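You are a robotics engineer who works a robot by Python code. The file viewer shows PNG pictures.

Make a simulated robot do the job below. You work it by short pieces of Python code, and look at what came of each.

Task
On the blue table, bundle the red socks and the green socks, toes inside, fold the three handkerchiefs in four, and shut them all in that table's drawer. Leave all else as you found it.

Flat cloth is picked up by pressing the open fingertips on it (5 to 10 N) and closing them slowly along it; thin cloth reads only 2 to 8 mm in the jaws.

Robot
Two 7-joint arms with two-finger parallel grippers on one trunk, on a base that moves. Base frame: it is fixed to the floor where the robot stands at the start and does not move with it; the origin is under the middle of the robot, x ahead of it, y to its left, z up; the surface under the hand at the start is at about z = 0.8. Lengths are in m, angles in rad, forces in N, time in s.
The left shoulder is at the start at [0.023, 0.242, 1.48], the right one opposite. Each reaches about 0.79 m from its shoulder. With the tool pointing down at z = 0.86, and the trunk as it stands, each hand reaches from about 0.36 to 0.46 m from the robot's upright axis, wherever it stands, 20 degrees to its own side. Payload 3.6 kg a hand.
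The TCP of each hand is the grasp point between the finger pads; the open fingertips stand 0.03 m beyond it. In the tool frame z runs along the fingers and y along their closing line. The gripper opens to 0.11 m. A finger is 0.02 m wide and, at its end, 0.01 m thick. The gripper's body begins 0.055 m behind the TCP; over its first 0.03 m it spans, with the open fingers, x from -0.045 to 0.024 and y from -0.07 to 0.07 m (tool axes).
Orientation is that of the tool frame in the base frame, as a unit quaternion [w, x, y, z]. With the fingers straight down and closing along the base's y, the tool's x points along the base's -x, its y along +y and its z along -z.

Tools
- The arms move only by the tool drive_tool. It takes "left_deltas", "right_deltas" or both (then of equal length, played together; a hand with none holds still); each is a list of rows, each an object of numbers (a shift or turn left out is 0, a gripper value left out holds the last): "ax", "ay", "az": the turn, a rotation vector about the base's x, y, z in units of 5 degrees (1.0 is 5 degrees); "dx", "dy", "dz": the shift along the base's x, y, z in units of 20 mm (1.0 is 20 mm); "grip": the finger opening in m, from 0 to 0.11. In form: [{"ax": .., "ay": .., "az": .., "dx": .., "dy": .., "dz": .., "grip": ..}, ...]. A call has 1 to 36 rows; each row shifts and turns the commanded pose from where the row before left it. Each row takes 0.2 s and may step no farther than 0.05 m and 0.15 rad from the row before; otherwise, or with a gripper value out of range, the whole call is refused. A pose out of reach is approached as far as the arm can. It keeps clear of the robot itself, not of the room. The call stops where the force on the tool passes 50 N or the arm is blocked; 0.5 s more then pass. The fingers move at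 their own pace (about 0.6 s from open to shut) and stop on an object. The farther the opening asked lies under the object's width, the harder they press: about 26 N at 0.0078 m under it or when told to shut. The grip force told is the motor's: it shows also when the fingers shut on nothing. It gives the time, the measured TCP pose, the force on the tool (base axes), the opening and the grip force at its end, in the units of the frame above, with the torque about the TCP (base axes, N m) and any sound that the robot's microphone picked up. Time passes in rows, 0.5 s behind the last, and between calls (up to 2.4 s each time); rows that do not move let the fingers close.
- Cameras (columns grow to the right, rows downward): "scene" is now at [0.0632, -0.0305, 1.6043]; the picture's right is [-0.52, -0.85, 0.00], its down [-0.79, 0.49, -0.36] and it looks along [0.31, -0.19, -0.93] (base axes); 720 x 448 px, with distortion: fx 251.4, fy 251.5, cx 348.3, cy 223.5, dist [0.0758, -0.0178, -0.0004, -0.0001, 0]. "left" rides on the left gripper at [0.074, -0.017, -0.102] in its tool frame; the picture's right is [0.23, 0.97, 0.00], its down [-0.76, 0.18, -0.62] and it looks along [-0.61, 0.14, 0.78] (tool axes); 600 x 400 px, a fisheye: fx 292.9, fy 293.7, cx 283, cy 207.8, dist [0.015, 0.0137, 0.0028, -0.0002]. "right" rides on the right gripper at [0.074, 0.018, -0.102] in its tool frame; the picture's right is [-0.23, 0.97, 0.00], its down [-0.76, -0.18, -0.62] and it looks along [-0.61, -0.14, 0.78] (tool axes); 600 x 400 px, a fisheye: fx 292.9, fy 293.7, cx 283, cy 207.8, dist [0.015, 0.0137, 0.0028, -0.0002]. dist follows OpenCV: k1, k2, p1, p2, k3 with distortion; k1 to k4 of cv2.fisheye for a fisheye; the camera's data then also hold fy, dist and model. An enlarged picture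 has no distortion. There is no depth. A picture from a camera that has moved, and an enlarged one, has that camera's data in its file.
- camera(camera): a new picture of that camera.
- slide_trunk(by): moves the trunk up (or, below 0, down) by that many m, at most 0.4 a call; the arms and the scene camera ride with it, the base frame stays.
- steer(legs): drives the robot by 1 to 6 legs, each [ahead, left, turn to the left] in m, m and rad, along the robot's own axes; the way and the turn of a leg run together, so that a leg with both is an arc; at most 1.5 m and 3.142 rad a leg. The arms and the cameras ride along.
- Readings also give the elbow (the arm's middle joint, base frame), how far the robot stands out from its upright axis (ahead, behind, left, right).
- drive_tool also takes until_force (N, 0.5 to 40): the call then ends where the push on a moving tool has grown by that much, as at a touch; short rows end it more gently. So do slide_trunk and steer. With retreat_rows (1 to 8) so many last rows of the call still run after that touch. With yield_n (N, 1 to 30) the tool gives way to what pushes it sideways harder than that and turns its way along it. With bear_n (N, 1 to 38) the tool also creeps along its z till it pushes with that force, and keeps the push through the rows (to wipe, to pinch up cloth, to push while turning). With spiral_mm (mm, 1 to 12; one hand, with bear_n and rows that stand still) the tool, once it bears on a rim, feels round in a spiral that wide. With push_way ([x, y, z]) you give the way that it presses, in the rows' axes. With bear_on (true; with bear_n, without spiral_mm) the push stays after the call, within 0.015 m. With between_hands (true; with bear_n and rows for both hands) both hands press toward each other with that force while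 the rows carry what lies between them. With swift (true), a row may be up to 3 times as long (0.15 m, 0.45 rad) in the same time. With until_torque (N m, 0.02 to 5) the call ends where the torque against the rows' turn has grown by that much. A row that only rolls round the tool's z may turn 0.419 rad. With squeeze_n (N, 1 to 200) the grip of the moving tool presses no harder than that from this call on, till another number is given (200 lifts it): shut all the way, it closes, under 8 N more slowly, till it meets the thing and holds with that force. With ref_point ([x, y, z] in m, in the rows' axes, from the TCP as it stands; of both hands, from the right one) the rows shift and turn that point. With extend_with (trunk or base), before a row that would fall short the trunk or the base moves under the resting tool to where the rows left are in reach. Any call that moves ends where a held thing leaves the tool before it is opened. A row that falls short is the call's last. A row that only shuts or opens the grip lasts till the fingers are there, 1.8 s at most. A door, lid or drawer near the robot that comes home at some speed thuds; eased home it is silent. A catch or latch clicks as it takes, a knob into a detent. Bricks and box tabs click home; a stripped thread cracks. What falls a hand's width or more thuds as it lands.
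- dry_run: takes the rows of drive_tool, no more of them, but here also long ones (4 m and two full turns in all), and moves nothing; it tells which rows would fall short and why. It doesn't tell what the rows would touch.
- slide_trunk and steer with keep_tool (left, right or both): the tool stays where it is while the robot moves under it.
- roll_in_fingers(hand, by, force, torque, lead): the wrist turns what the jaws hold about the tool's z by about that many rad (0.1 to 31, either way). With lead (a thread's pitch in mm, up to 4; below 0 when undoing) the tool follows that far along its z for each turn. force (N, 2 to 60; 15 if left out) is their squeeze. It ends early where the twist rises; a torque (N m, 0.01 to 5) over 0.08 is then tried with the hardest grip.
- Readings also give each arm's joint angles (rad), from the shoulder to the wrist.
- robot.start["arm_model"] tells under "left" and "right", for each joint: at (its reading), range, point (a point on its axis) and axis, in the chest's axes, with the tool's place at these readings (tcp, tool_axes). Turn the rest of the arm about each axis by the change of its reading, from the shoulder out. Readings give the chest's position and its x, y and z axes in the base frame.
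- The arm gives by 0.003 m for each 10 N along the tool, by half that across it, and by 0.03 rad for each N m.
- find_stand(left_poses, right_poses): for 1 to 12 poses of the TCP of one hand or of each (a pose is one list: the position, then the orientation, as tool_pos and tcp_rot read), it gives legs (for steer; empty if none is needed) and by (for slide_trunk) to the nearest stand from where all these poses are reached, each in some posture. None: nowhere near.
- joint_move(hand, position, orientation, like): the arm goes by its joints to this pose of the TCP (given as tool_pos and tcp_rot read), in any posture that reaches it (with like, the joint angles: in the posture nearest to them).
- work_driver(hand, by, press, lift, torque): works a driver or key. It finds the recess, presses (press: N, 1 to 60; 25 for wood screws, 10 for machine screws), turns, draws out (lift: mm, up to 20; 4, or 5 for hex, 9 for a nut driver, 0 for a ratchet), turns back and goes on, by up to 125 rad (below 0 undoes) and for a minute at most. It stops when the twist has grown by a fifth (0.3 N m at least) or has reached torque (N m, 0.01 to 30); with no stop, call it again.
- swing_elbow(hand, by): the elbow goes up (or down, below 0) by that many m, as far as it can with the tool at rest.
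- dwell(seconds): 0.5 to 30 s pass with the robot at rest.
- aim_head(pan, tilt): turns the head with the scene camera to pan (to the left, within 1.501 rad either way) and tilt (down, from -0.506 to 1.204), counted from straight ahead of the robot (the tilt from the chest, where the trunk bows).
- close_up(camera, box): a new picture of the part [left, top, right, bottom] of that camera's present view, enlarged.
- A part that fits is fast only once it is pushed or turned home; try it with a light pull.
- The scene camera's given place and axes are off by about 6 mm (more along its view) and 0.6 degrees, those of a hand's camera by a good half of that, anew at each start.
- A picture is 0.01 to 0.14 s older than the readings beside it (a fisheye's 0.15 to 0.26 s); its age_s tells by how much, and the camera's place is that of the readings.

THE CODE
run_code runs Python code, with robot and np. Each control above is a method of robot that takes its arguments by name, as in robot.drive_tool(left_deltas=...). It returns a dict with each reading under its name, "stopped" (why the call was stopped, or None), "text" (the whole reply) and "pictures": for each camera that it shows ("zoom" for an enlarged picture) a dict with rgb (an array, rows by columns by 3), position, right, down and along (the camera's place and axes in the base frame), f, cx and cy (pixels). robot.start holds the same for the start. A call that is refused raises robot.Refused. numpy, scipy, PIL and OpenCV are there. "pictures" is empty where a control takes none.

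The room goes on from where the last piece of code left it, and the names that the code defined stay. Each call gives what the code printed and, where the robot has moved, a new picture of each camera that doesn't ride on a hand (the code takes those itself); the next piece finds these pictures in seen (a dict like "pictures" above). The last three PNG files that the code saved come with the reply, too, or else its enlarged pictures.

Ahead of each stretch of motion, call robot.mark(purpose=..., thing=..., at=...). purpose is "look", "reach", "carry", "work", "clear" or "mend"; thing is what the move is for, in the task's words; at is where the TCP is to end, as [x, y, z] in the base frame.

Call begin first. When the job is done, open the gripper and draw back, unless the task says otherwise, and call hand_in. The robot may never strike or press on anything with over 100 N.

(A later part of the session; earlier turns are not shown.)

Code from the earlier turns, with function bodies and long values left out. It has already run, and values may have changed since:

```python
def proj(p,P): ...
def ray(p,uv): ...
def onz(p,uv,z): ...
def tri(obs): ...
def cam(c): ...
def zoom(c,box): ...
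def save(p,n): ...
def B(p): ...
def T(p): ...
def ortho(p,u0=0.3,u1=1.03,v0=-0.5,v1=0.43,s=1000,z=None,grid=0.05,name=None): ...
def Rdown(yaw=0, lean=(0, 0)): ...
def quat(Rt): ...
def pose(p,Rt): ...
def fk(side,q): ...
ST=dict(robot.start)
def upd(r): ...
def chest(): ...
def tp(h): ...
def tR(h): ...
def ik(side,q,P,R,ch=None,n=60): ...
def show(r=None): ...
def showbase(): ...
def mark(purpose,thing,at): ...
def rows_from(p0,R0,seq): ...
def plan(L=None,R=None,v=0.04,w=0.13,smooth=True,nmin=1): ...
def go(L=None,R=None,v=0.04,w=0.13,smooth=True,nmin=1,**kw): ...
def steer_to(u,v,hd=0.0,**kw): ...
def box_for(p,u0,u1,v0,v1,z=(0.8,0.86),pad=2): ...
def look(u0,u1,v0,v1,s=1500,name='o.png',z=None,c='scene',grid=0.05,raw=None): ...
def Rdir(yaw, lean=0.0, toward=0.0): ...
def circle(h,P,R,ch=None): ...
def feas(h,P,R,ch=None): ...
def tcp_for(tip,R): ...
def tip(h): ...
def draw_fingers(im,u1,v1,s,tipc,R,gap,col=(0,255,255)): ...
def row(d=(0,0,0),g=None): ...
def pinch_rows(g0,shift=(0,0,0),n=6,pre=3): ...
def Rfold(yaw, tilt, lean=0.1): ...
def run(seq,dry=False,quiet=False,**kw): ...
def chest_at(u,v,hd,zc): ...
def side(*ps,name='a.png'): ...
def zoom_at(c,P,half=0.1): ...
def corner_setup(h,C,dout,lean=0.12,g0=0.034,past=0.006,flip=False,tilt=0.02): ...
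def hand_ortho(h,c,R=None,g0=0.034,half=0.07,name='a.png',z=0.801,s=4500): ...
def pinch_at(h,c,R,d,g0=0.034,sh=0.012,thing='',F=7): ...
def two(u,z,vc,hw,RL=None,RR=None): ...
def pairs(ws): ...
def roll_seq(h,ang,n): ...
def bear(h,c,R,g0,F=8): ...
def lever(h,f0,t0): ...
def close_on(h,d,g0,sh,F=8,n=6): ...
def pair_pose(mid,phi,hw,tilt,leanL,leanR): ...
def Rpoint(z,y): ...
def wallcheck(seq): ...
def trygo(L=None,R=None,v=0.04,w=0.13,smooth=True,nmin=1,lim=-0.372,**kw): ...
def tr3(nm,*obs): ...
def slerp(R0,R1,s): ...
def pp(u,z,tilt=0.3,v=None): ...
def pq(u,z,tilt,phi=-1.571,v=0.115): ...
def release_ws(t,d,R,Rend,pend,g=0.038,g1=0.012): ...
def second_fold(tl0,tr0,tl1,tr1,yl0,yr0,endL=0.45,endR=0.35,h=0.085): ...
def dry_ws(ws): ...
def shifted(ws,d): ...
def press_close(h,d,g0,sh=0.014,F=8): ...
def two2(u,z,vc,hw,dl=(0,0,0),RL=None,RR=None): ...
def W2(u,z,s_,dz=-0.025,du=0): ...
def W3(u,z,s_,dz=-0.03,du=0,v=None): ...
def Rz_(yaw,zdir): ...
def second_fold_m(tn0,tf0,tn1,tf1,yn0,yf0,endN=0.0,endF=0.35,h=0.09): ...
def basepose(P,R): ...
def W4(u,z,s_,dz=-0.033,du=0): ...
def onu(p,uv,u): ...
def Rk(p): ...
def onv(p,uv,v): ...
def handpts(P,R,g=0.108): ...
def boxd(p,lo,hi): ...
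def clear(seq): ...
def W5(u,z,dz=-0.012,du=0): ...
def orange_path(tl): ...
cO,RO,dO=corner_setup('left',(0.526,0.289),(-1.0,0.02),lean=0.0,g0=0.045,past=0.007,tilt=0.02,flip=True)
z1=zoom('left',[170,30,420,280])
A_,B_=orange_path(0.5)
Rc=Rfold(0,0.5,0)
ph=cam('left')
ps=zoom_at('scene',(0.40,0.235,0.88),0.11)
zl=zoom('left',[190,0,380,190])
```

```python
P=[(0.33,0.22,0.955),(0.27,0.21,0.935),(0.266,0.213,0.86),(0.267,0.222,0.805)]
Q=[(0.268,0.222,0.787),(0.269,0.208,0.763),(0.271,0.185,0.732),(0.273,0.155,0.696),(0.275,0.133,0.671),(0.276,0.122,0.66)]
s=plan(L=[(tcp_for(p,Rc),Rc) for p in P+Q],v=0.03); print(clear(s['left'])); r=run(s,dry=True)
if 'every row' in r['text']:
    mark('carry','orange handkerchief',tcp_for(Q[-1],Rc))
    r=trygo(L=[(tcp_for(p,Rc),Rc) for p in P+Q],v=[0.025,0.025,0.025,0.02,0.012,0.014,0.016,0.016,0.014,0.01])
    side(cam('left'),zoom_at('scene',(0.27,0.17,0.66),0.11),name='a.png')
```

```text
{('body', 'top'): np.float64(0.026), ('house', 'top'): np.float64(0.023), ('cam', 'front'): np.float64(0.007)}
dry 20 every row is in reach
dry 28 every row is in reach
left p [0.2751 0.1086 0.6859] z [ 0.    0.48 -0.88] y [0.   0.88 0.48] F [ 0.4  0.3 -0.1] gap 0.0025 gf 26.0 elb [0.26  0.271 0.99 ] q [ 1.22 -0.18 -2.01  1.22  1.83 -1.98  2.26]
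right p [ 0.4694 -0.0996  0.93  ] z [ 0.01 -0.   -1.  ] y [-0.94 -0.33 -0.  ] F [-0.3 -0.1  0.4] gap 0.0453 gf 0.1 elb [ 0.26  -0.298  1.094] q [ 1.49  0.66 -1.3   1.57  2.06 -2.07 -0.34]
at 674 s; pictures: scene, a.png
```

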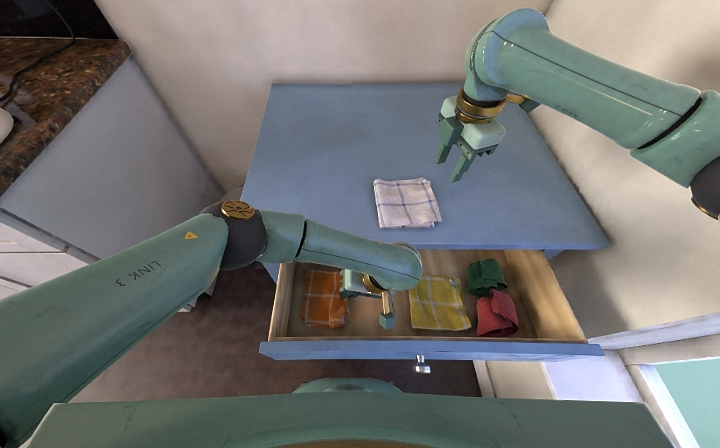

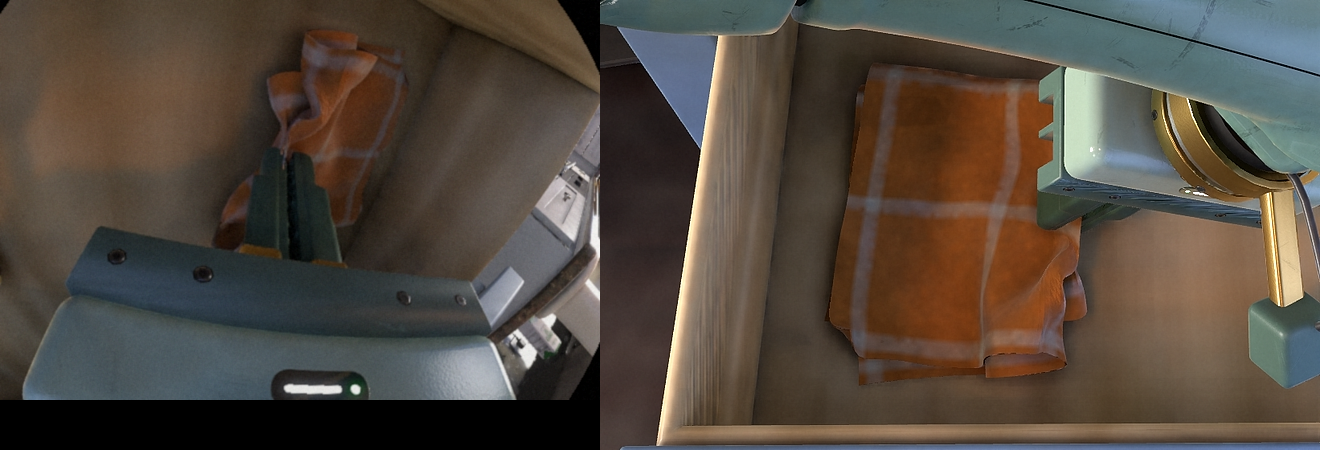

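```python
t=tip('left'); d=np.array([0,-1.,0]); Rd=Rfold(0,0.25,0)
Lw=[(tcp_for(t+d*0.002+[0,0,0.001],Rc),Rc,0.018),(tcp_for(t+d*0.003+[0,0,0.001],Rc),),(tcp_for(t+d*0.038+[0,0,0.002],Rc),),(tcp_for(t+d*0.06+[0,0,0.025],Rc),Rc,0.03),(tcp_for(t+d*0.065+[0,0,0.065],Rd),Rd)]
mark('clear','orange handkerchief',Lw[-1][0])
r=trygo(L=Lw,v=[0.02,0.02,0.012,0.018,0.025])
side(cam('left'),zoom_at('scene',(0.27,0.16,0.66),0.10),name='a.png'); hand_ortho('left',(0.27,0.15),half=0.12,s=3000,z=0.648,name='b.png')
```

```text
dry 9 every row is in reach
left p [0.276  0.0498 0.7539] z [ 0.    0.25 -0.97] y [0.   0.97 0.25] F [ 0.7  0.1 -0.2] gap 0.0306 gf 0.0 elb [0.281 0.281 1.022] q [ 1.33 -0.15 -1.85  1.43  1.81 -1.9   2.29]
right p [ 0.4694 -0.0997  0.9298] z [ 0.01 -0.   -1.  ] y [-0.94 -0.33 -0.  ] F [-0.3  0.1  0.4] gap 0.0453 gf 0.0 elb [ 0.26  -0.298  1.094] q [ 1.49  0.66 -1.3   1.57  2.06 -2.07 -0.34]
at 677 s; pictures: scene, a.png, b.png
```

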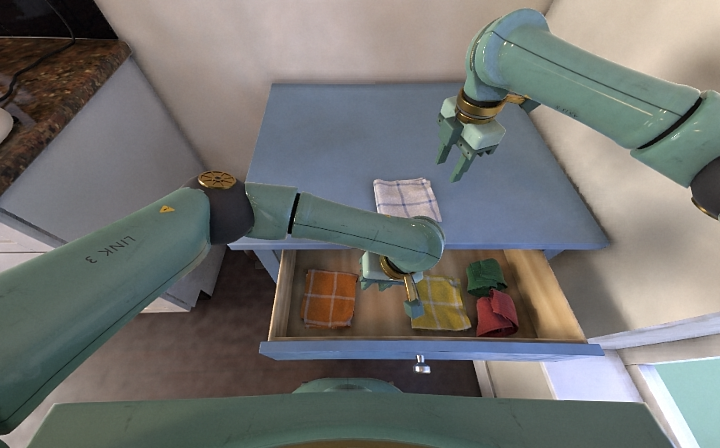

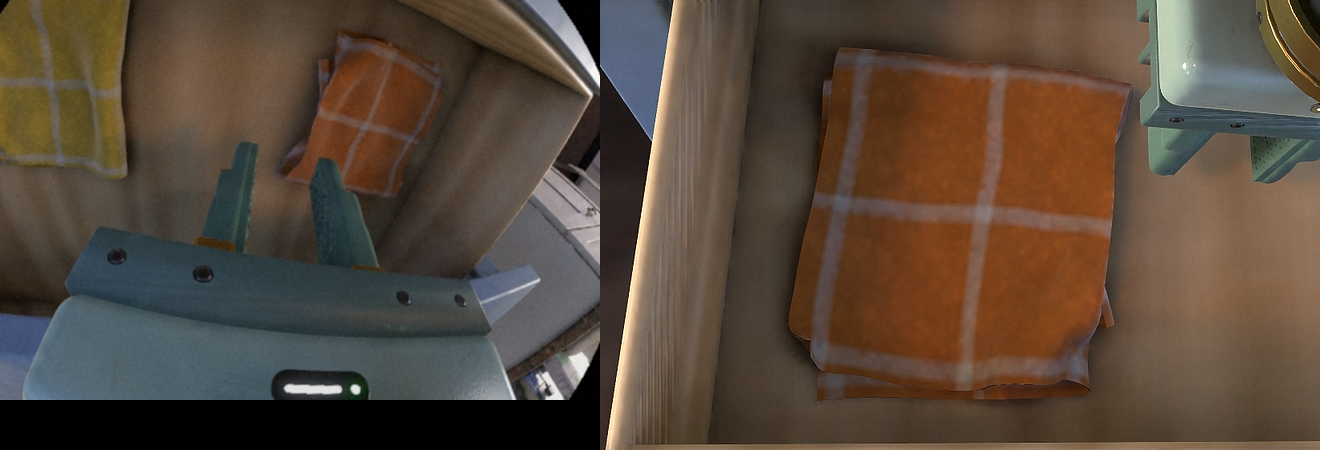

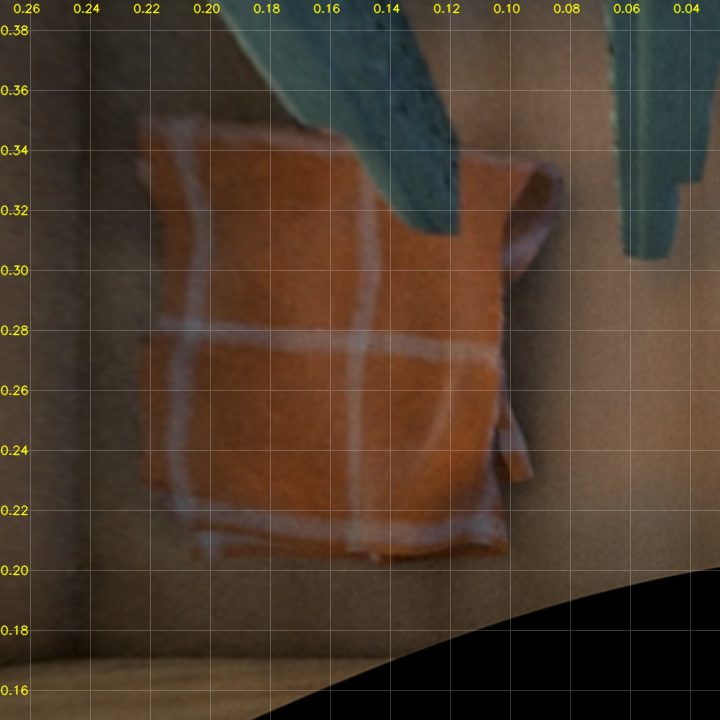

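```python
side(zoom('left',[265,15,455,205]),zoom('left',[0,0,190,190]),name='a.png'); save(zoom_at('scene',(0.27,0.15,0.66),0.07),'b.png')
```

```text
at 677 s; pictures: a.png, b.png
```

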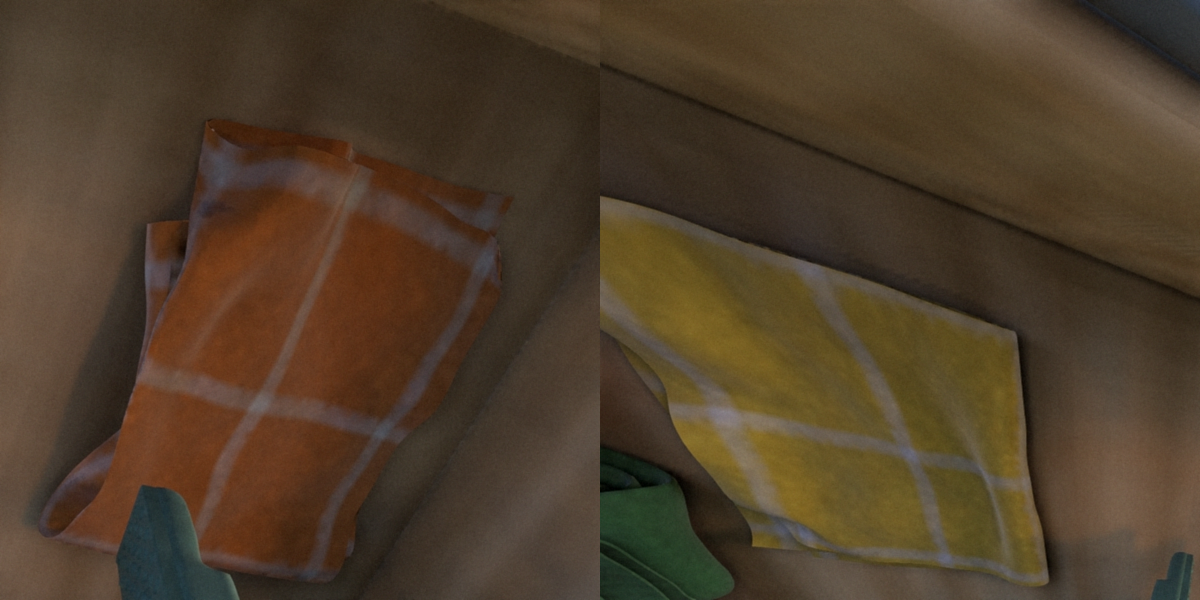

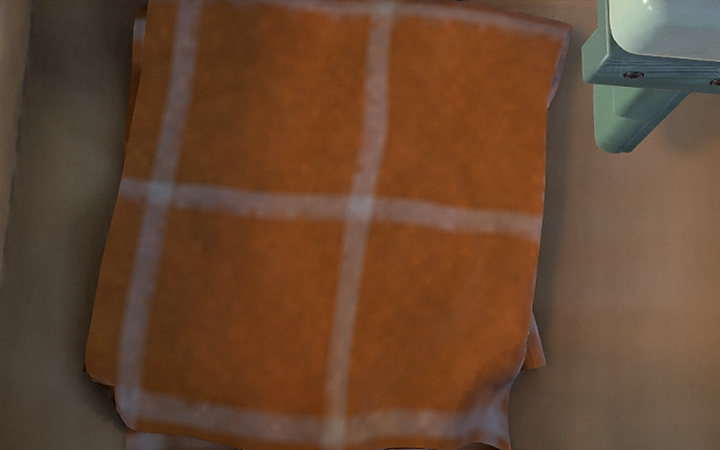

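```python
za=zoom('left',[265,15,455,205]); zb=zoom_at('scene',(0.27,0.15,0.66),0.07); zc=zoom_at('scene',(0.27,0.16,0.66),0.10)
tr3('right mid',(za,(140,375)),(zb,(541,228)))
tr3('centre cross',(za,(260,405)),(zb,(358,208)))
tr3('left cross',(za,(385,430)),(zb,(160,195)))
tr3('bottom half corner',(za,(146,223)),(zb,(545,368)))
tr3('top near-right corner',(za,(208,119)),(zc,(490,391)))
tr3('layer3 near-left corner',(za,(514,196)),(zc,(217,401)))
tr3('far right',(za,(42,530)),(zb,(570,27)))
```

```text
right mid [0.2677 0.0967 0.6642] [[-0.3, 1.4], [-0.1, 1.5]]
centre cross [0.2786 0.152  0.6474] [[-0.7, 2.1], [-0.2, 2.5]]
left cross [0.2841 0.2134 0.6425] [[-1.1, 2.7], [-0.4, 3.6]]
bottom half corner [0.233  0.0956 0.641 ] [[-0.1, 2.0], [0.3, 1.8]]
top near-right corner [0.2071 0.1054 0.6405] [[0.1, 6.5], [1.2, 3.6]]
layer3 near-left corner [0.2046 0.2176 0.6376] [[-1.1, 4.3], [0.5, 3.0]]
far right [0.3368 0.0863 0.645 ] [[-1.8, 2.8], [-1.8, 3.5]]
at 677 s; pictures: 1331_zoom.png, 1333_zoom.png, 1335_zoom.png
```

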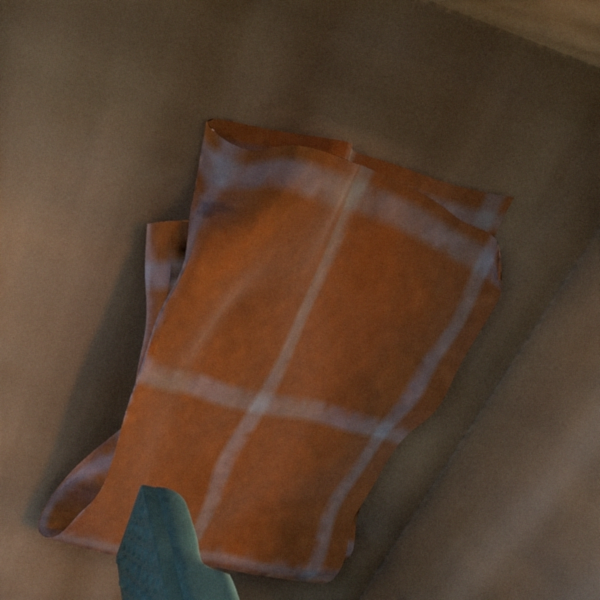

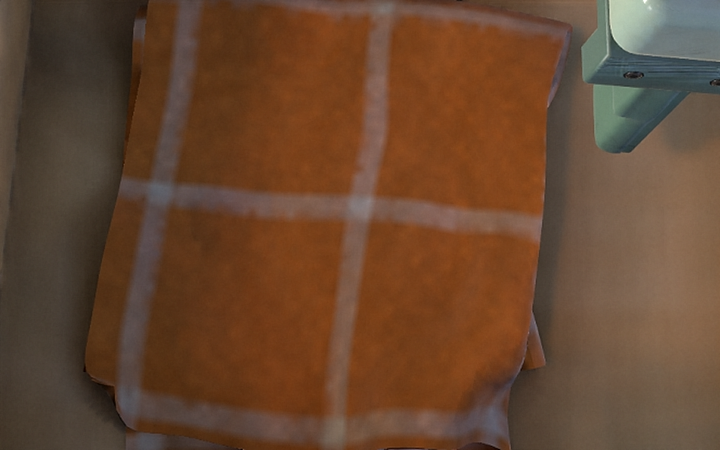

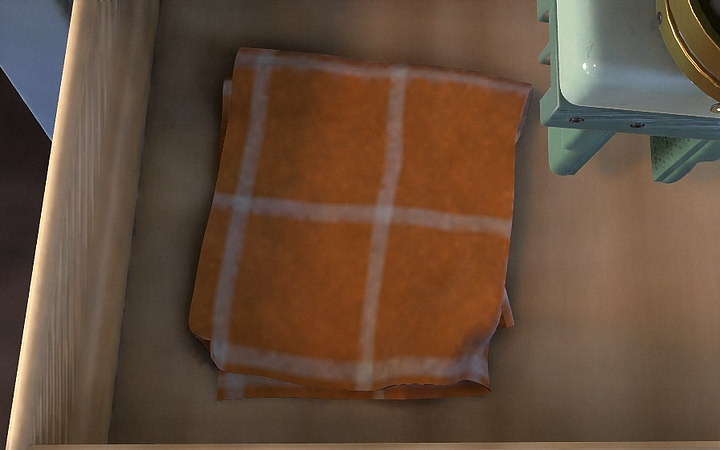

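```python
Ru=Rfold(0,0.05,0)
Lw=[(tcp_for([0.27,0.114,0.695],Ru),Ru,0.013),(tcp_for([0.269,0.112,0.66],Ru),Ru),(tcp_for([0.269,0.110,0.647],Ru),Ru),(tcp_for([0.269,0.110,0.647],Ru),Ru),(tcp_for([0.269,0.110,0.647],Ru),Ru),(tcp_for([0.269,0.110,0.647],Ru),Ru),(tcp_for([0.27,0.108,0.69],Ru),Ru)]
s=plan(L=Lw,v=[0.025,0.018,0.008,0.01,0.01,0.01,0.018]); print(clear(s['left'])); r=run(s,dry=True)
cW,RW,dW=corner_setup('right',(0.389,-0.026),(-1.0,0.0),lean=0.0,g0=0.045,past=0.006,tilt=0.02,flip=True)
if 'every row' in r['text']:
    mark('work','orange handkerchief',Lw[2][0]); run(s)
    pr_=tp('right'); Rr_=tR('right')
    Lw=[(tcp_for([0.28,0.15,0.78],Ru),Ru,0.036),(tcp_for([0.31,0.27,0.87],Ru),Ru),(np.array([0.37,0.40,0.93]),Rdir(0,0.2,0)),(np.array([0.37,0.40,0.93]),Rdir(0,0.2,0))]
    Rw=[(pr_,Rr_),(np.array([0.45,-0.08,0.915]),Rdown(1.75)),(tcp_for(cW+[0,0,0.05],RW),RW),(tcp_for(cW+[0,0,0.03],RW),RW)]
    mark('reach','white handkerchief',tcp_for(cW,RW))
    r=trygo(L=Lw,R=Rw,v=[0.035,0.04,0.04,0.02])
    side(hand_ortho('right',cW,RW,0.045,z=0.806,name=None),cam('right'),name='a.png'); save(zoom_at('scene',(0.27,0.0,0.66),0.2),'b.png')
```

```text
{('body', 'top'): np.float64(0.028), ('house', 'top'): np.float64(0.03), ('cam', 'front'): np.float64(0.001)}
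dry 13 every row is in reach
left p [0.2694 0.1067 0.7198] z [-0.    0.05 -1.  ] y [-0.01  1.    0.05] F [ 0.4 -0.4 -0.3] gap 0.0136 gf 0.1 elb [0.271 0.377 0.988] q [ 1.21  0.16 -1.8   1.69  1.5  -1.68  2.18]
right p [ 0.4694 -0.0994  0.93  ] z [ 0.01 -0.   -1.  ] y [-0.94 -0.33 -0.  ] F [-0.1 -0.3  0.4] gap 0.0453 gf 0.1 elb [ 0.26  -0.298  1.094] q [ 1.49  0.66 -1.3   1.57  2.06 -2.07 -0.35]
dry 12 every row is in reach
left p [0.3697 0.4009 0.9304] z [ 0.2   0.   -0.98] y [0. 1. 0.] F [ 0.4 -0.5  0. ] gap 0.0366 gf 0.1 elb [0.156 0.631 1.13 ] q [ 1.58  1.17 -1.5   2.18  1.82 -1.72  1.56]
right p [ 0.4045 -0.0252  0.8616] z [ 0.02 -0.   -1.  ] y [-1.   -0.   -0.02] F [-0.4  0.1  0.6] gap 0.0453 gf 0.2 elb [ 0.262 -0.279  1.061] q [ 1.39  0.59 -1.43  1.78  1.86 -1.9   0.2 ]
at 683 s; pictures: scene, a.png, b.png
```

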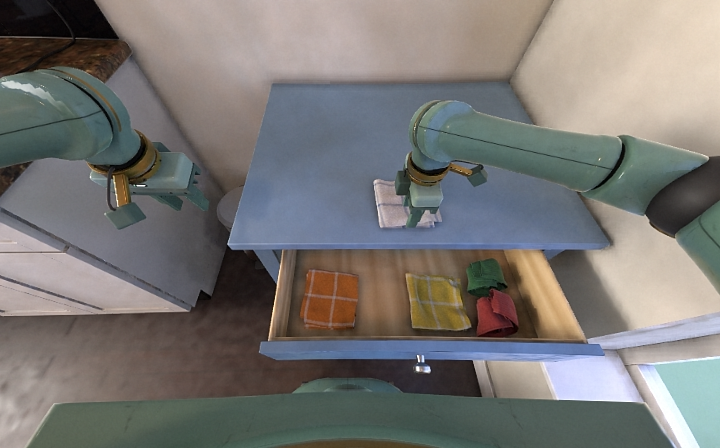

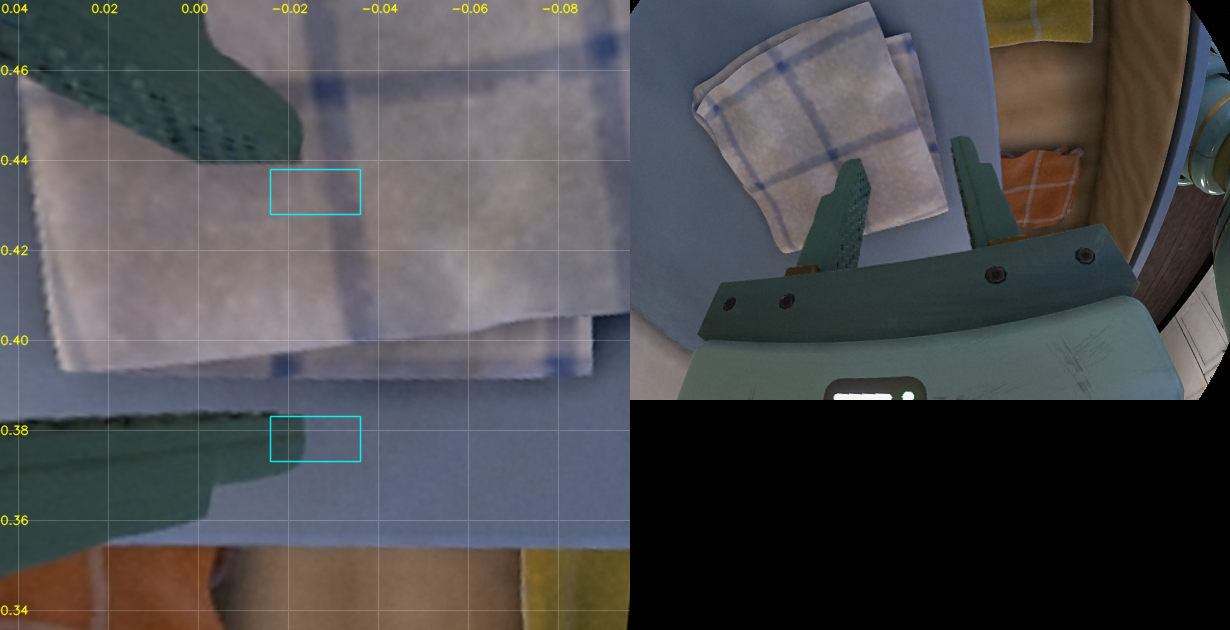

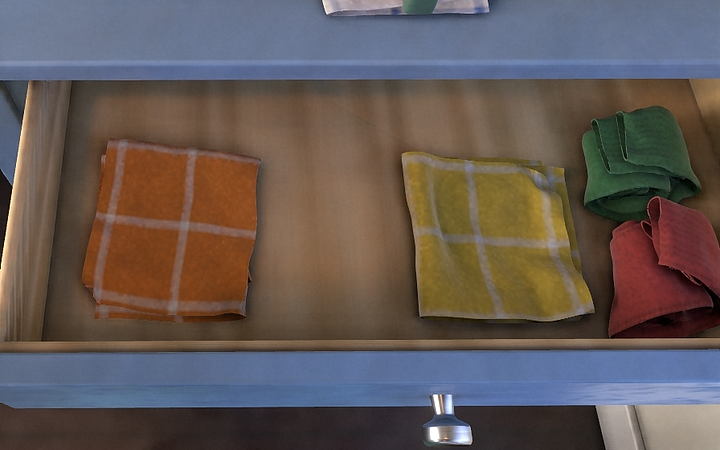

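```python
cW,RW,dW=corner_setup('right',(0.391,-0.029),(-1.0,0.0),lean=0.0,g0=0.045,past=0.006,tilt=0.02,flip=True)
mark('work','white handkerchief',tcp_for(cW,RW))
go(R=[(tcp_for(cW+[0,0,0.007],RW),RW)],v=0.01,quiet=True)
f0=T(ST['right_force']); t0_=T(ST['right_ft_torque'])
upd(robot.drive_tool(right_deltas=[{}]*6,bear_n=8)); lever('right',f0,t0_)
close_on('right',dW,0.045,0.017,F=8,n=7)
z1=zoom('right',[150,30,400,280])
if 0.002<ST['right_finger_gap']<0.016:
    t0=tip('right'); Ra=Rfold(1.57,-0.35,0)
    mark('carry','white handkerchief',tcp_for([0.276,0.06,0.66],Ra))
    r=trygo(R=[(tcp_for(t0+[0,0,0.022],slerp(RW,Ra,0.4)),slerp(RW,Ra,0.4)),(tcp_for(t0+[0.002,0.0,0.05],Ra),Ra)],v=0.014)
side(z1,zoom('right',[130,0,430,300]),name='a.png'); save(zoom_at('scene',(0.44,-0.03,0.83),0.09),'b.png')
```

```text
tip [ 0.4086 -0.0291  0.8009] f [ 1.1  1.5 -7. ] t [ 0.103 -0.014  0.02 ] lever y -0.021 x -0.007 ytilt -0.023
right gap 0.0051 gf 4.3 tip [ 0.4249 -0.0295  0.8015] None
dry 4 every row is in reach
left p [0.3697 0.4003 0.93  ] z [ 0.2   0.   -0.98] y [0. 1. 0.] F [ 0.8 -0.1 -0.1] gap 0.0366 gf 0.1 elb [0.156 0.63  1.13 ] q [ 1.58  1.17 -1.5   2.18  1.82 -1.72  1.56]
right p [ 0.4175 -0.0292  0.8766] z [ 0.34 -0.   -0.94] y [-0.94 -0.   -0.34] F [-0.   0.1  0.3] gap 0.0023 gf 25.8 elb [ 0.247 -0.299  1.056] q [ 1.35  0.66 -1.42  1.99  1.49 -1.83  0.3 ]
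at 689 s; pictures: scene, a.png, b.png
```

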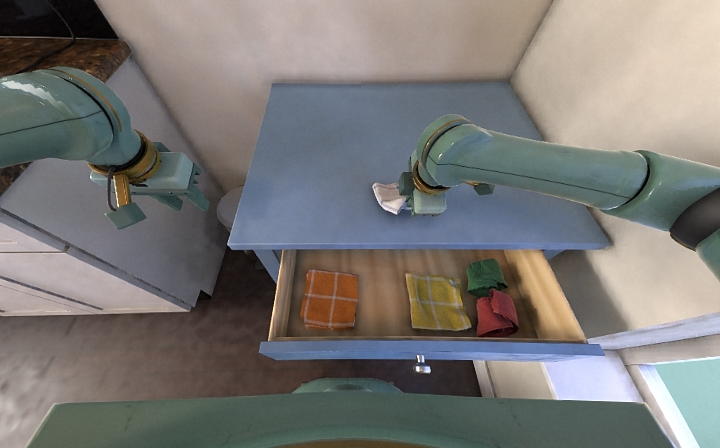

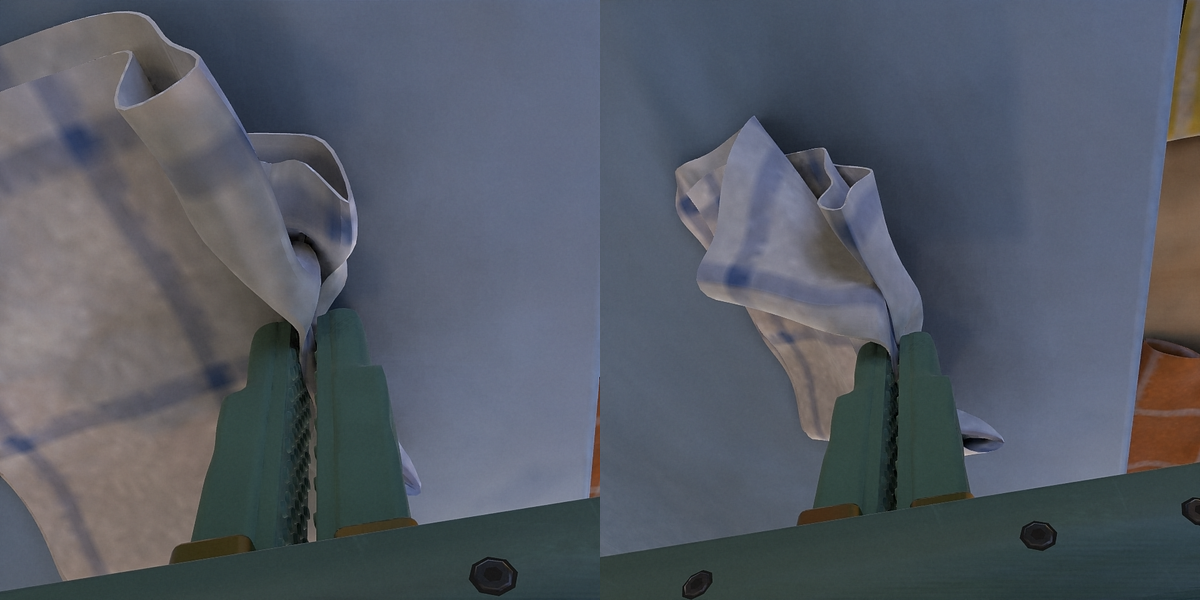

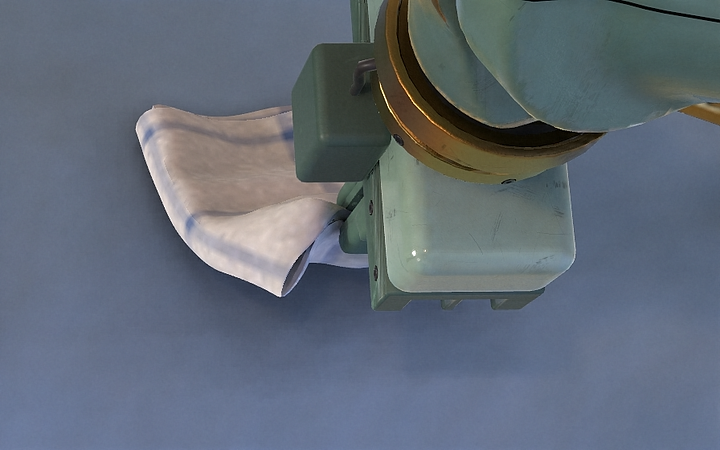

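```python
Rb=Rfold(0.9,-0.45,0); Rc2=Rfold(0,-0.5,0)
r=trygo(R=[(tcp_for([0.43,-0.03,0.905],Ra),Ra),(tcp_for([0.425,-0.03,0.95],Rb),Rb),(tcp_for([0.39,-0.03,0.955],Rc2),Rc2)],v=[0.02,0.02,0.025],w=0.12)
ph=cam('right'); ps=zoom_at('scene',(0.39,-0.03,0.89),0.11); side(zoom('right',[200,0,440,240]),ps,name='a.png'); save(ph,'b.png')
```

```text
dry 17 every row is in reach
left p [0.3698 0.4004 0.93  ] z [ 0.2   0.   -0.98] y [0. 1. 0.] F [0.9 0.1 0.2] gap 0.0366 gf 0.2 elb [0.156 0.63  1.13 ] q [ 1.58  1.17 -1.5   2.18  1.82 -1.73  1.56]
right p [ 0.39   -0.0157  0.9813] z [ 0.   -0.49 -0.87] y [-0.    0.87 -0.49] F [0.  0.  0.3] gap 0.0023 gf 26.0 elb [ 0.301 -0.184  1.237] q [ 2.06  0.26 -1.97  1.72  2.47 -2.14  2.09]
at 693 s; pictures: scene, a.png, b.png
```

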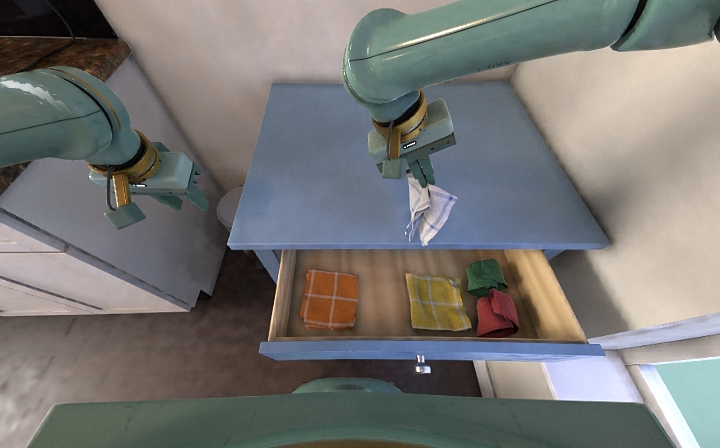

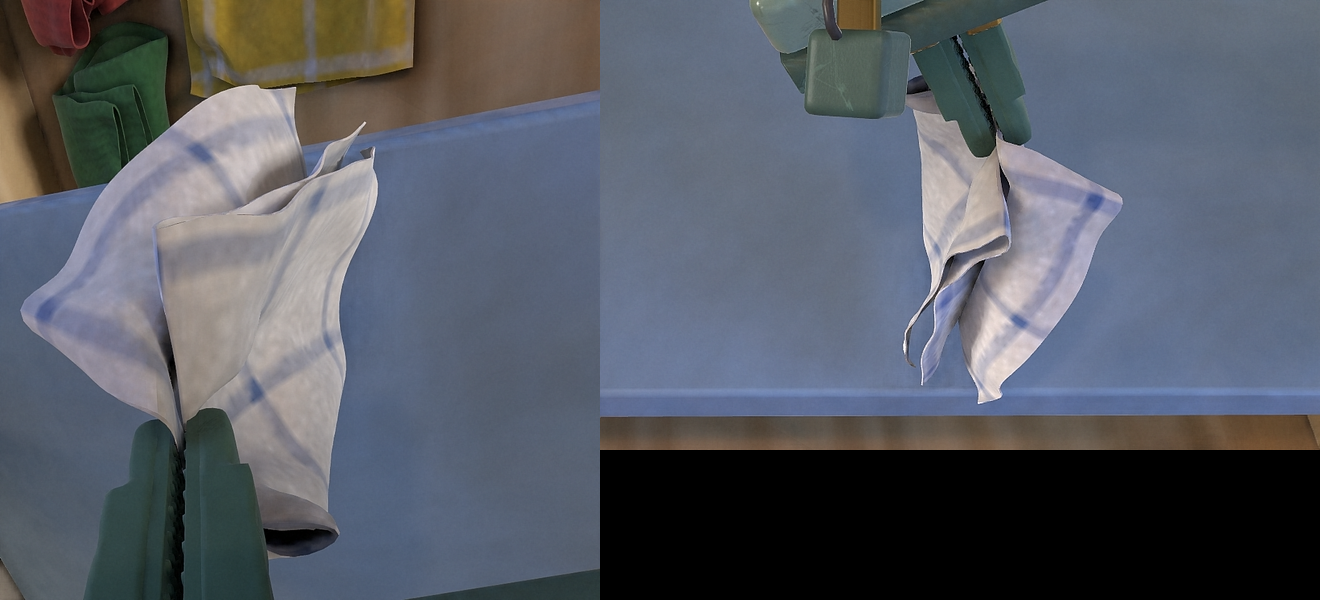

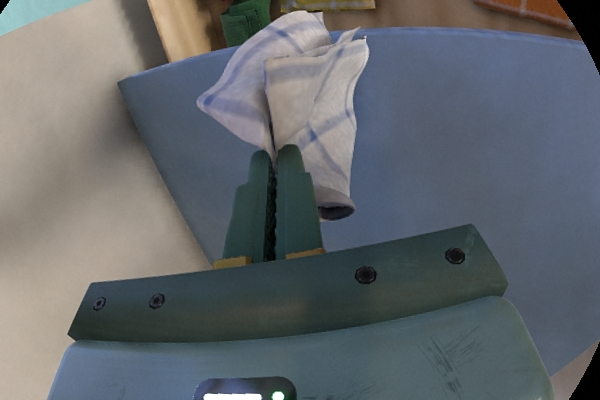

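```python
zz=zoom('right',[200,0,440,240])
tr3('l2',(ps,(322,384)),(zz,(364,122))); tr3('top',(ps,(380,402)),(zz,(295,88))); tr3('l1',(ps,(313,365)),(zz,(372,148))); tr3('flare',(ps,(522,201)),(zz,(22,310))); print(tip('right'))
```

```text
l2 [ 0.3373 -0.0157  0.8332] [[5.1, -0.9], [7.6, -2.1]]
top [ 0.3235 -0.0379  0.8398] [[1.0, -0.3], [1.3, -0.5]]
l1 [ 0.3441 -0.0112  0.8398] [[5.6, -0.9], [8.5, -2.2]]
flare [ 0.3484 -0.067   0.9603] [[0.0, -0.0], [-0.0, 0.0]]
[ 0.39   -0.0303  0.9551]
at 694 s; pictures: 1362_zoom.png
```

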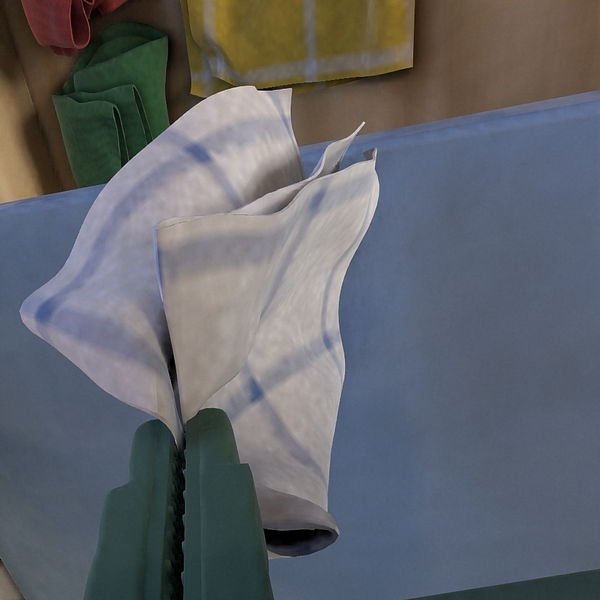

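```python
P=[(0.32,-0.03,0.95),(0.268,-0.035,0.925),(0.265,-0.055,0.85),(0.266,-0.072,0.788)]
Q=[(0.267,-0.064,0.768),(0.268,-0.042,0.75),(0.27,-0.013,0.722),(0.272,0.02,0.69),(0.274,0.043,0.668),(0.276,0.054,0.659)]
s=plan(R=[(tcp_for(p,Rc2),Rc2) for p in P+Q],v=0.03); print(wallcheck(s),clear(s['right'])); r=run(s,dry=True)
if 'every row' in r['text']:
    mark('carry','white handkerchief',tcp_for(Q[-1],Rc2))
    r=trygo(R=[(tcp_for(p,Rc2),Rc2) for p in P+Q],v=[0.025,0.025,0.025,0.02,0.012,0.014,0.016,0.016,0.014,0.01])
    side(cam('right'),zoom_at('scene',(0.27,0.01,0.66),0.11),name='a.png')
```

```text
-0.25148373139782393 {('body', 'top'): np.float64(0.026), ('house', 'top'): np.float64(0.023), ('cam', 'front'): np.float64(0.005)}
dry 20 every row is in reach
dry 30 every row is in reach
left p [0.3697 0.4003 0.9301] z [ 0.2   0.   -0.98] y [0. 1. 0.] F [0.5 0.1 0.1] gap 0.0366 gf 0.1 elb [0.156 0.63  1.13 ] q [ 1.58  1.16 -1.5   2.18  1.82 -1.72  1.56]
right p [0.2749 0.0688 0.685 ] z [ 0.   -0.48 -0.88] y [ 0.01  0.88 -0.48] F [-0.3 -0.3  0.4] gap 0.0023 gf 25.8 elb [ 0.28  -0.081  1.013] q [ 1.32 -0.08 -2.13  1.4   1.82 -1.83  2.27]
at 700 s; pictures: scene, a.png
```

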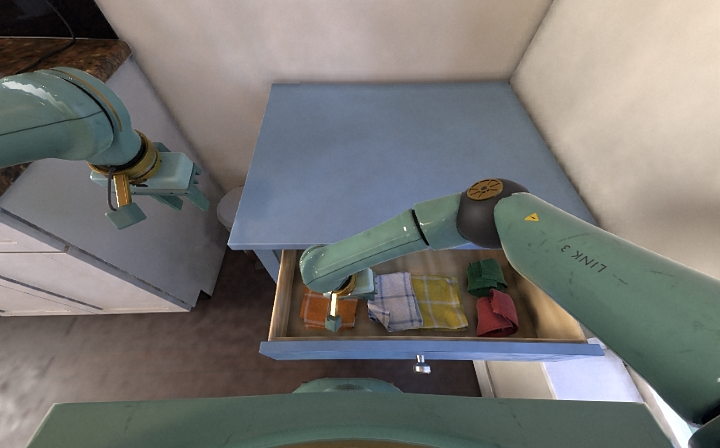

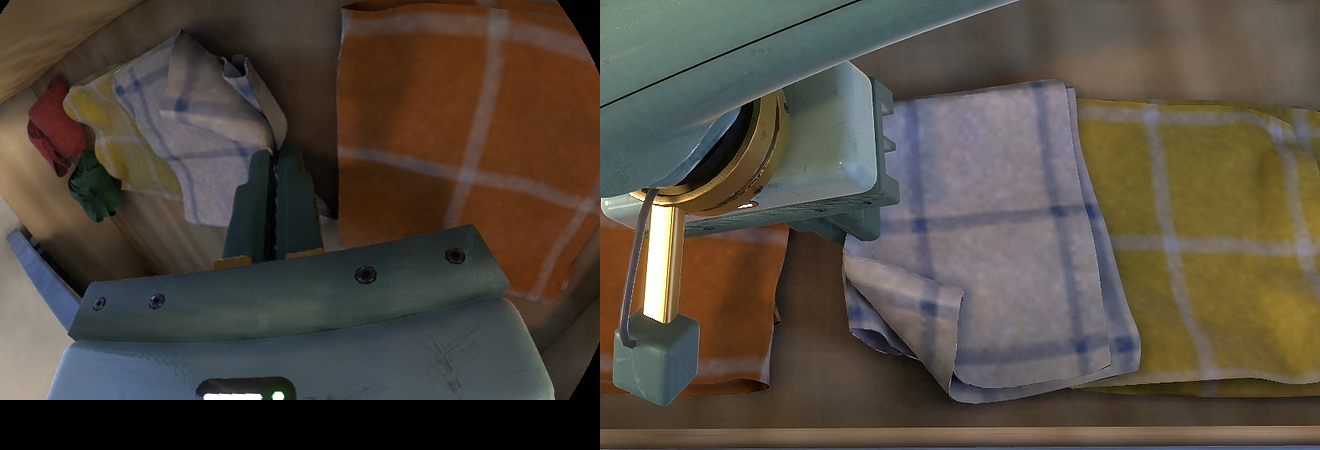

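```python
t=np.array([0.277,0.073,0.661]); d=np.array([0,1.,0]); Rd=Rfold(0,-0.25,0)
r=trygo(R=[(tcp_for(t,Rc2),Rc2)],v=0.008,quiet=True)
Rw=[(tcp_for(t+d*0.001+[0,0,0.003],Rc2),Rc2,0.016),(tcp_for(t+d*0.002+[0,0,0.005],Rc2),),(tcp_for(t+d*0.025+[0,0,0.018],Rc2),),(tcp_for(t+d*0.045+[0,0,0.035],Rc2),Rc2),(tcp_for(t+d*0.05+[0,0,0.07],Rd),Rd)]
mark('clear','white handkerchief',Rw[-1][0])
r=trygo(R=Rw,v=[0.02,0.02,0.012,0.018,0.025])
pw=cam('right'); zw=zoom_at('scene',(0.27,0.02,0.66),0.09); side(pw,zw,name='a.png'); hand_ortho('right',(0.27,0.02),half=0.11,s=3200,z=0.65,name='b.png')
```

```text
dry 3 every row is in reach
dry 9 every row is in reach
left p [0.3697 0.4003 0.9299] z [ 0.2   0.   -0.98] y [0. 1. 0.] F [ 0.5 -0.1  0. ] gap 0.0366 gf 0.0 elb [0.156 0.63  1.13 ] q [ 1.58  1.17 -1.5   2.18  1.82 -1.72  1.56]
right p [0.2772 0.1299 0.7605] z [ 0.   -0.24 -0.97] y [-0.01  0.97 -0.24] F [-0.4 -0.2  0.6] gap 0.0163 gf 0.1 elb [ 0.298 -0.093  1.053] q [ 1.45 -0.03 -1.96  1.61  1.83 -1.76  2.28]
at 704 s; pictures: scene, a.png, b.png
```

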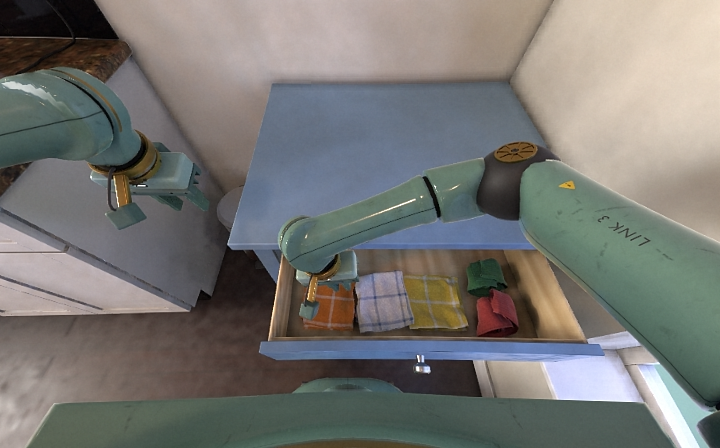

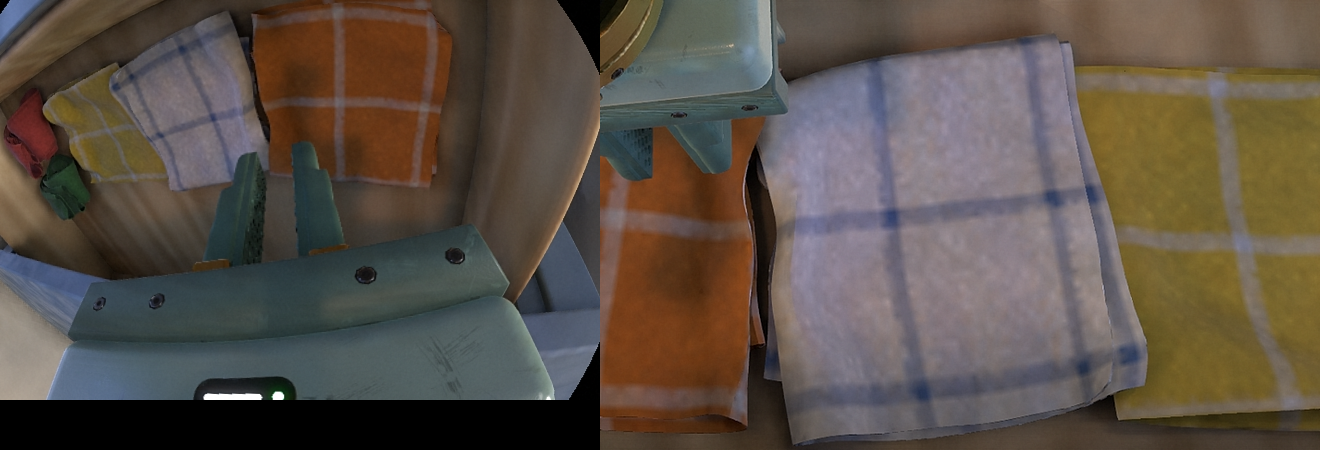

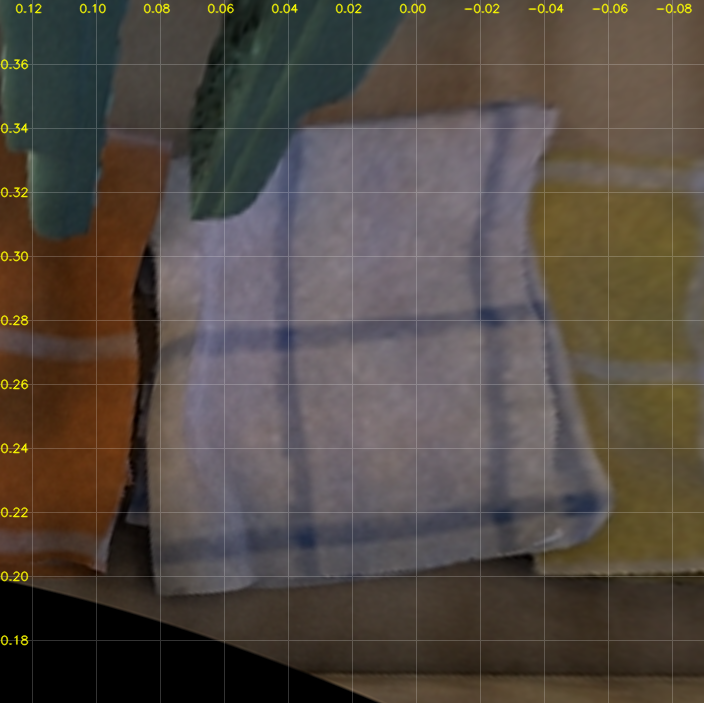

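```python
zh=zoom('right',[90,0,290,200]); save(zh,'a.png'); save(zw,'b.png')
for nm,P in (('centre cross',(0.275,0.039)),('near cross',(0.211,0.035)),('right cross',(0.281,-0.023)),('left end',(0.27,0.079)),('near-left corner',(0.194,0.081))):
    print(nm,proj(zh,B([P[0],P[1],0.65])).round(0))
```

```text
centre cross [420. 420.]
near cross [334. 232.]
right cross [299. 451.]
left end [511. 393.]
near-left corner [440. 127.]
at 704 s; pictures: a.png, b.png
```

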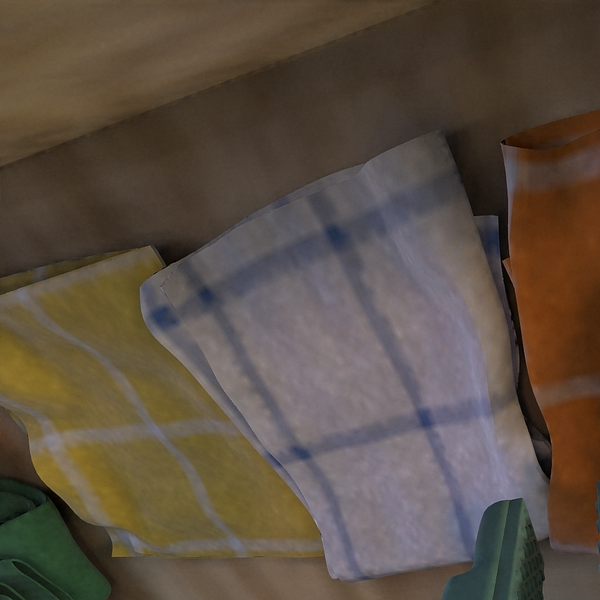

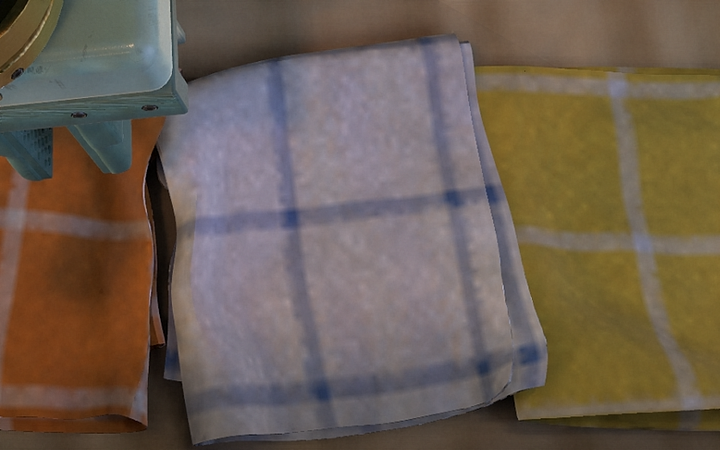

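```python
tr3('centre',(zh,(423,418)),(zw,(291,218))); tr3('near',(zh,(334,234)),(zw,(321,389))); tr3('right',(zh,(300,453)),(zw,(452,198))); tr3('near right',(zh,(206,296)),(zw,(485,368))); tr3('L3 corner cross',(zh,(163,317)),(zw,(530,353)))
tr3('near-left corner',(zh,(440,128)),(zw,(192,444))); tr3('bottom near-left',(zh,(498,216)),(zw,(163,380))); tr3('left mid',(zh,(505,402)),(zw,(180,226))); tr3('yellow centre',(zh,(157,430)),(zw,(642,243))); tr3('orange edge mid',(zh,(540,398)),(zw,(148,230)))
```

```text
centre [0.2723 0.0463 0.659 ] [[1.0, 2.9], [0.5, 2.9]]
near [0.2118 0.0394 0.6576] [[0.3, 2.5], [-0.2, 1.9]]
right [ 0.2799 -0.0156  0.6579] [[1.1, 2.7], [0.6, 3.1]]
near right [ 0.2193 -0.0206  0.6566] [[0.3, 1.0], [0.1, 0.9]]
L3 corner cross [ 0.2221 -0.0356  0.6647] [[0.8, 2.6], [0.0, 2.5]]
near-left corner [0.1943 0.0859 0.6606] [[0.4, -2.3], [0.8, -1.4]]
bottom near-left [0.2161 0.0956 0.6602] [[0.3, -3.6], [0.9, -2.4]]
left mid [0.264  0.089  0.6786] [[0.9, 3.1], [0.5, 2.7]]
yellow centre [ 0.2636 -0.0861  0.6535] [[1.3, 3.0], [0.5, 3.6]]
orange edge mid [0.2634 0.1008 0.6788] [[0.2, 0.4], [0.2, 0.4]]
at 704 s; pictures: none, as the robot has not moved
```

```python
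Ru=Rfold(0,0,0)
mark('work','handkerchiefs',tcp_for([0.272,0.09,0.648],Ru))
s=plan(R=[(tcp_for([0.272,0.092,0.70],Ru),Ru,0.032),(tcp_for([0.272,0.09,0.652],Ru),Ru)],v=[0.022,0.014]); print(clear(s['right'])); r=run(s,dry=True)
if 'every row' in r['text']:
    run(s,quiet=True)
    r=upd(robot.drive_tool(right_deltas=[{}]*16,bear_n=5)); show(r); print(tip('right'))
    r=trygo(R=[(tcp_for([0.272,0.09,0.665],Ru),Ru),(tcp_for([0.272,0.085,0.70],Ru),Ru),(tcp_for([0.272,0.03,0.765],Ru),Ru)],v=[0.008,0.018,0.03])
    pw=cam('right'); zw=zoom_at('scene',(0.27,0.09,0.66),0.12); side(pw,zw,name='a.png')
```

```text
{('body', 'top'): np.float64(0.027), ('house', 'top'): np.float64(0.027), ('cam', 'front'): np.float64(0.008)}
dry 7 every row is in reach
left p [0.3695 0.4003 0.9301] z [ 0.2   0.   -0.98] y [0. 1. 0.] F [ 0.7 -0.1  0.1] gap 0.0366 gf 0.1 elb [0.157 0.63  1.13 ] q [ 1.58  1.16 -1.5   2.18  1.82 -1.72  1.56]
right p [0.2714 0.0899 0.6748] z [ 0. -0. -1.] y [ 0.  1. -0.] F [ 0.7 -0.3  4.2] gap 0.0322 gf 0.1 elb [ 0.265 -0.171  0.988] q [ 1.22  0.22 -1.94  1.65  1.37 -1.41  2.05]
[0.2715 0.0898 0.6448]
dry 8 every row is in reach
left p [0.3696 0.4004 0.9299] z [ 0.2   0.   -0.98] y [0. 1. 0.] F [ 0.7 -0.1  0.1] gap 0.0366 gf 0.1 elb [0.156 0.63  1.13 ] q [ 1.58  1.17 -1.5   2.18  1.82 -1.72  1.56]
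right p [0.2726 0.03   0.7938] z [ 0.  0. -1.] y [0. 1. 0.] F [-0.7  0.2  0.4] gap 0.0324 gf 0.1 elb [ 0.28  -0.247  1.068] q [ 1.48  0.47 -1.89  2.08  1.59 -1.57  2.17]
at 711 s; pictures: scene, a.png
```

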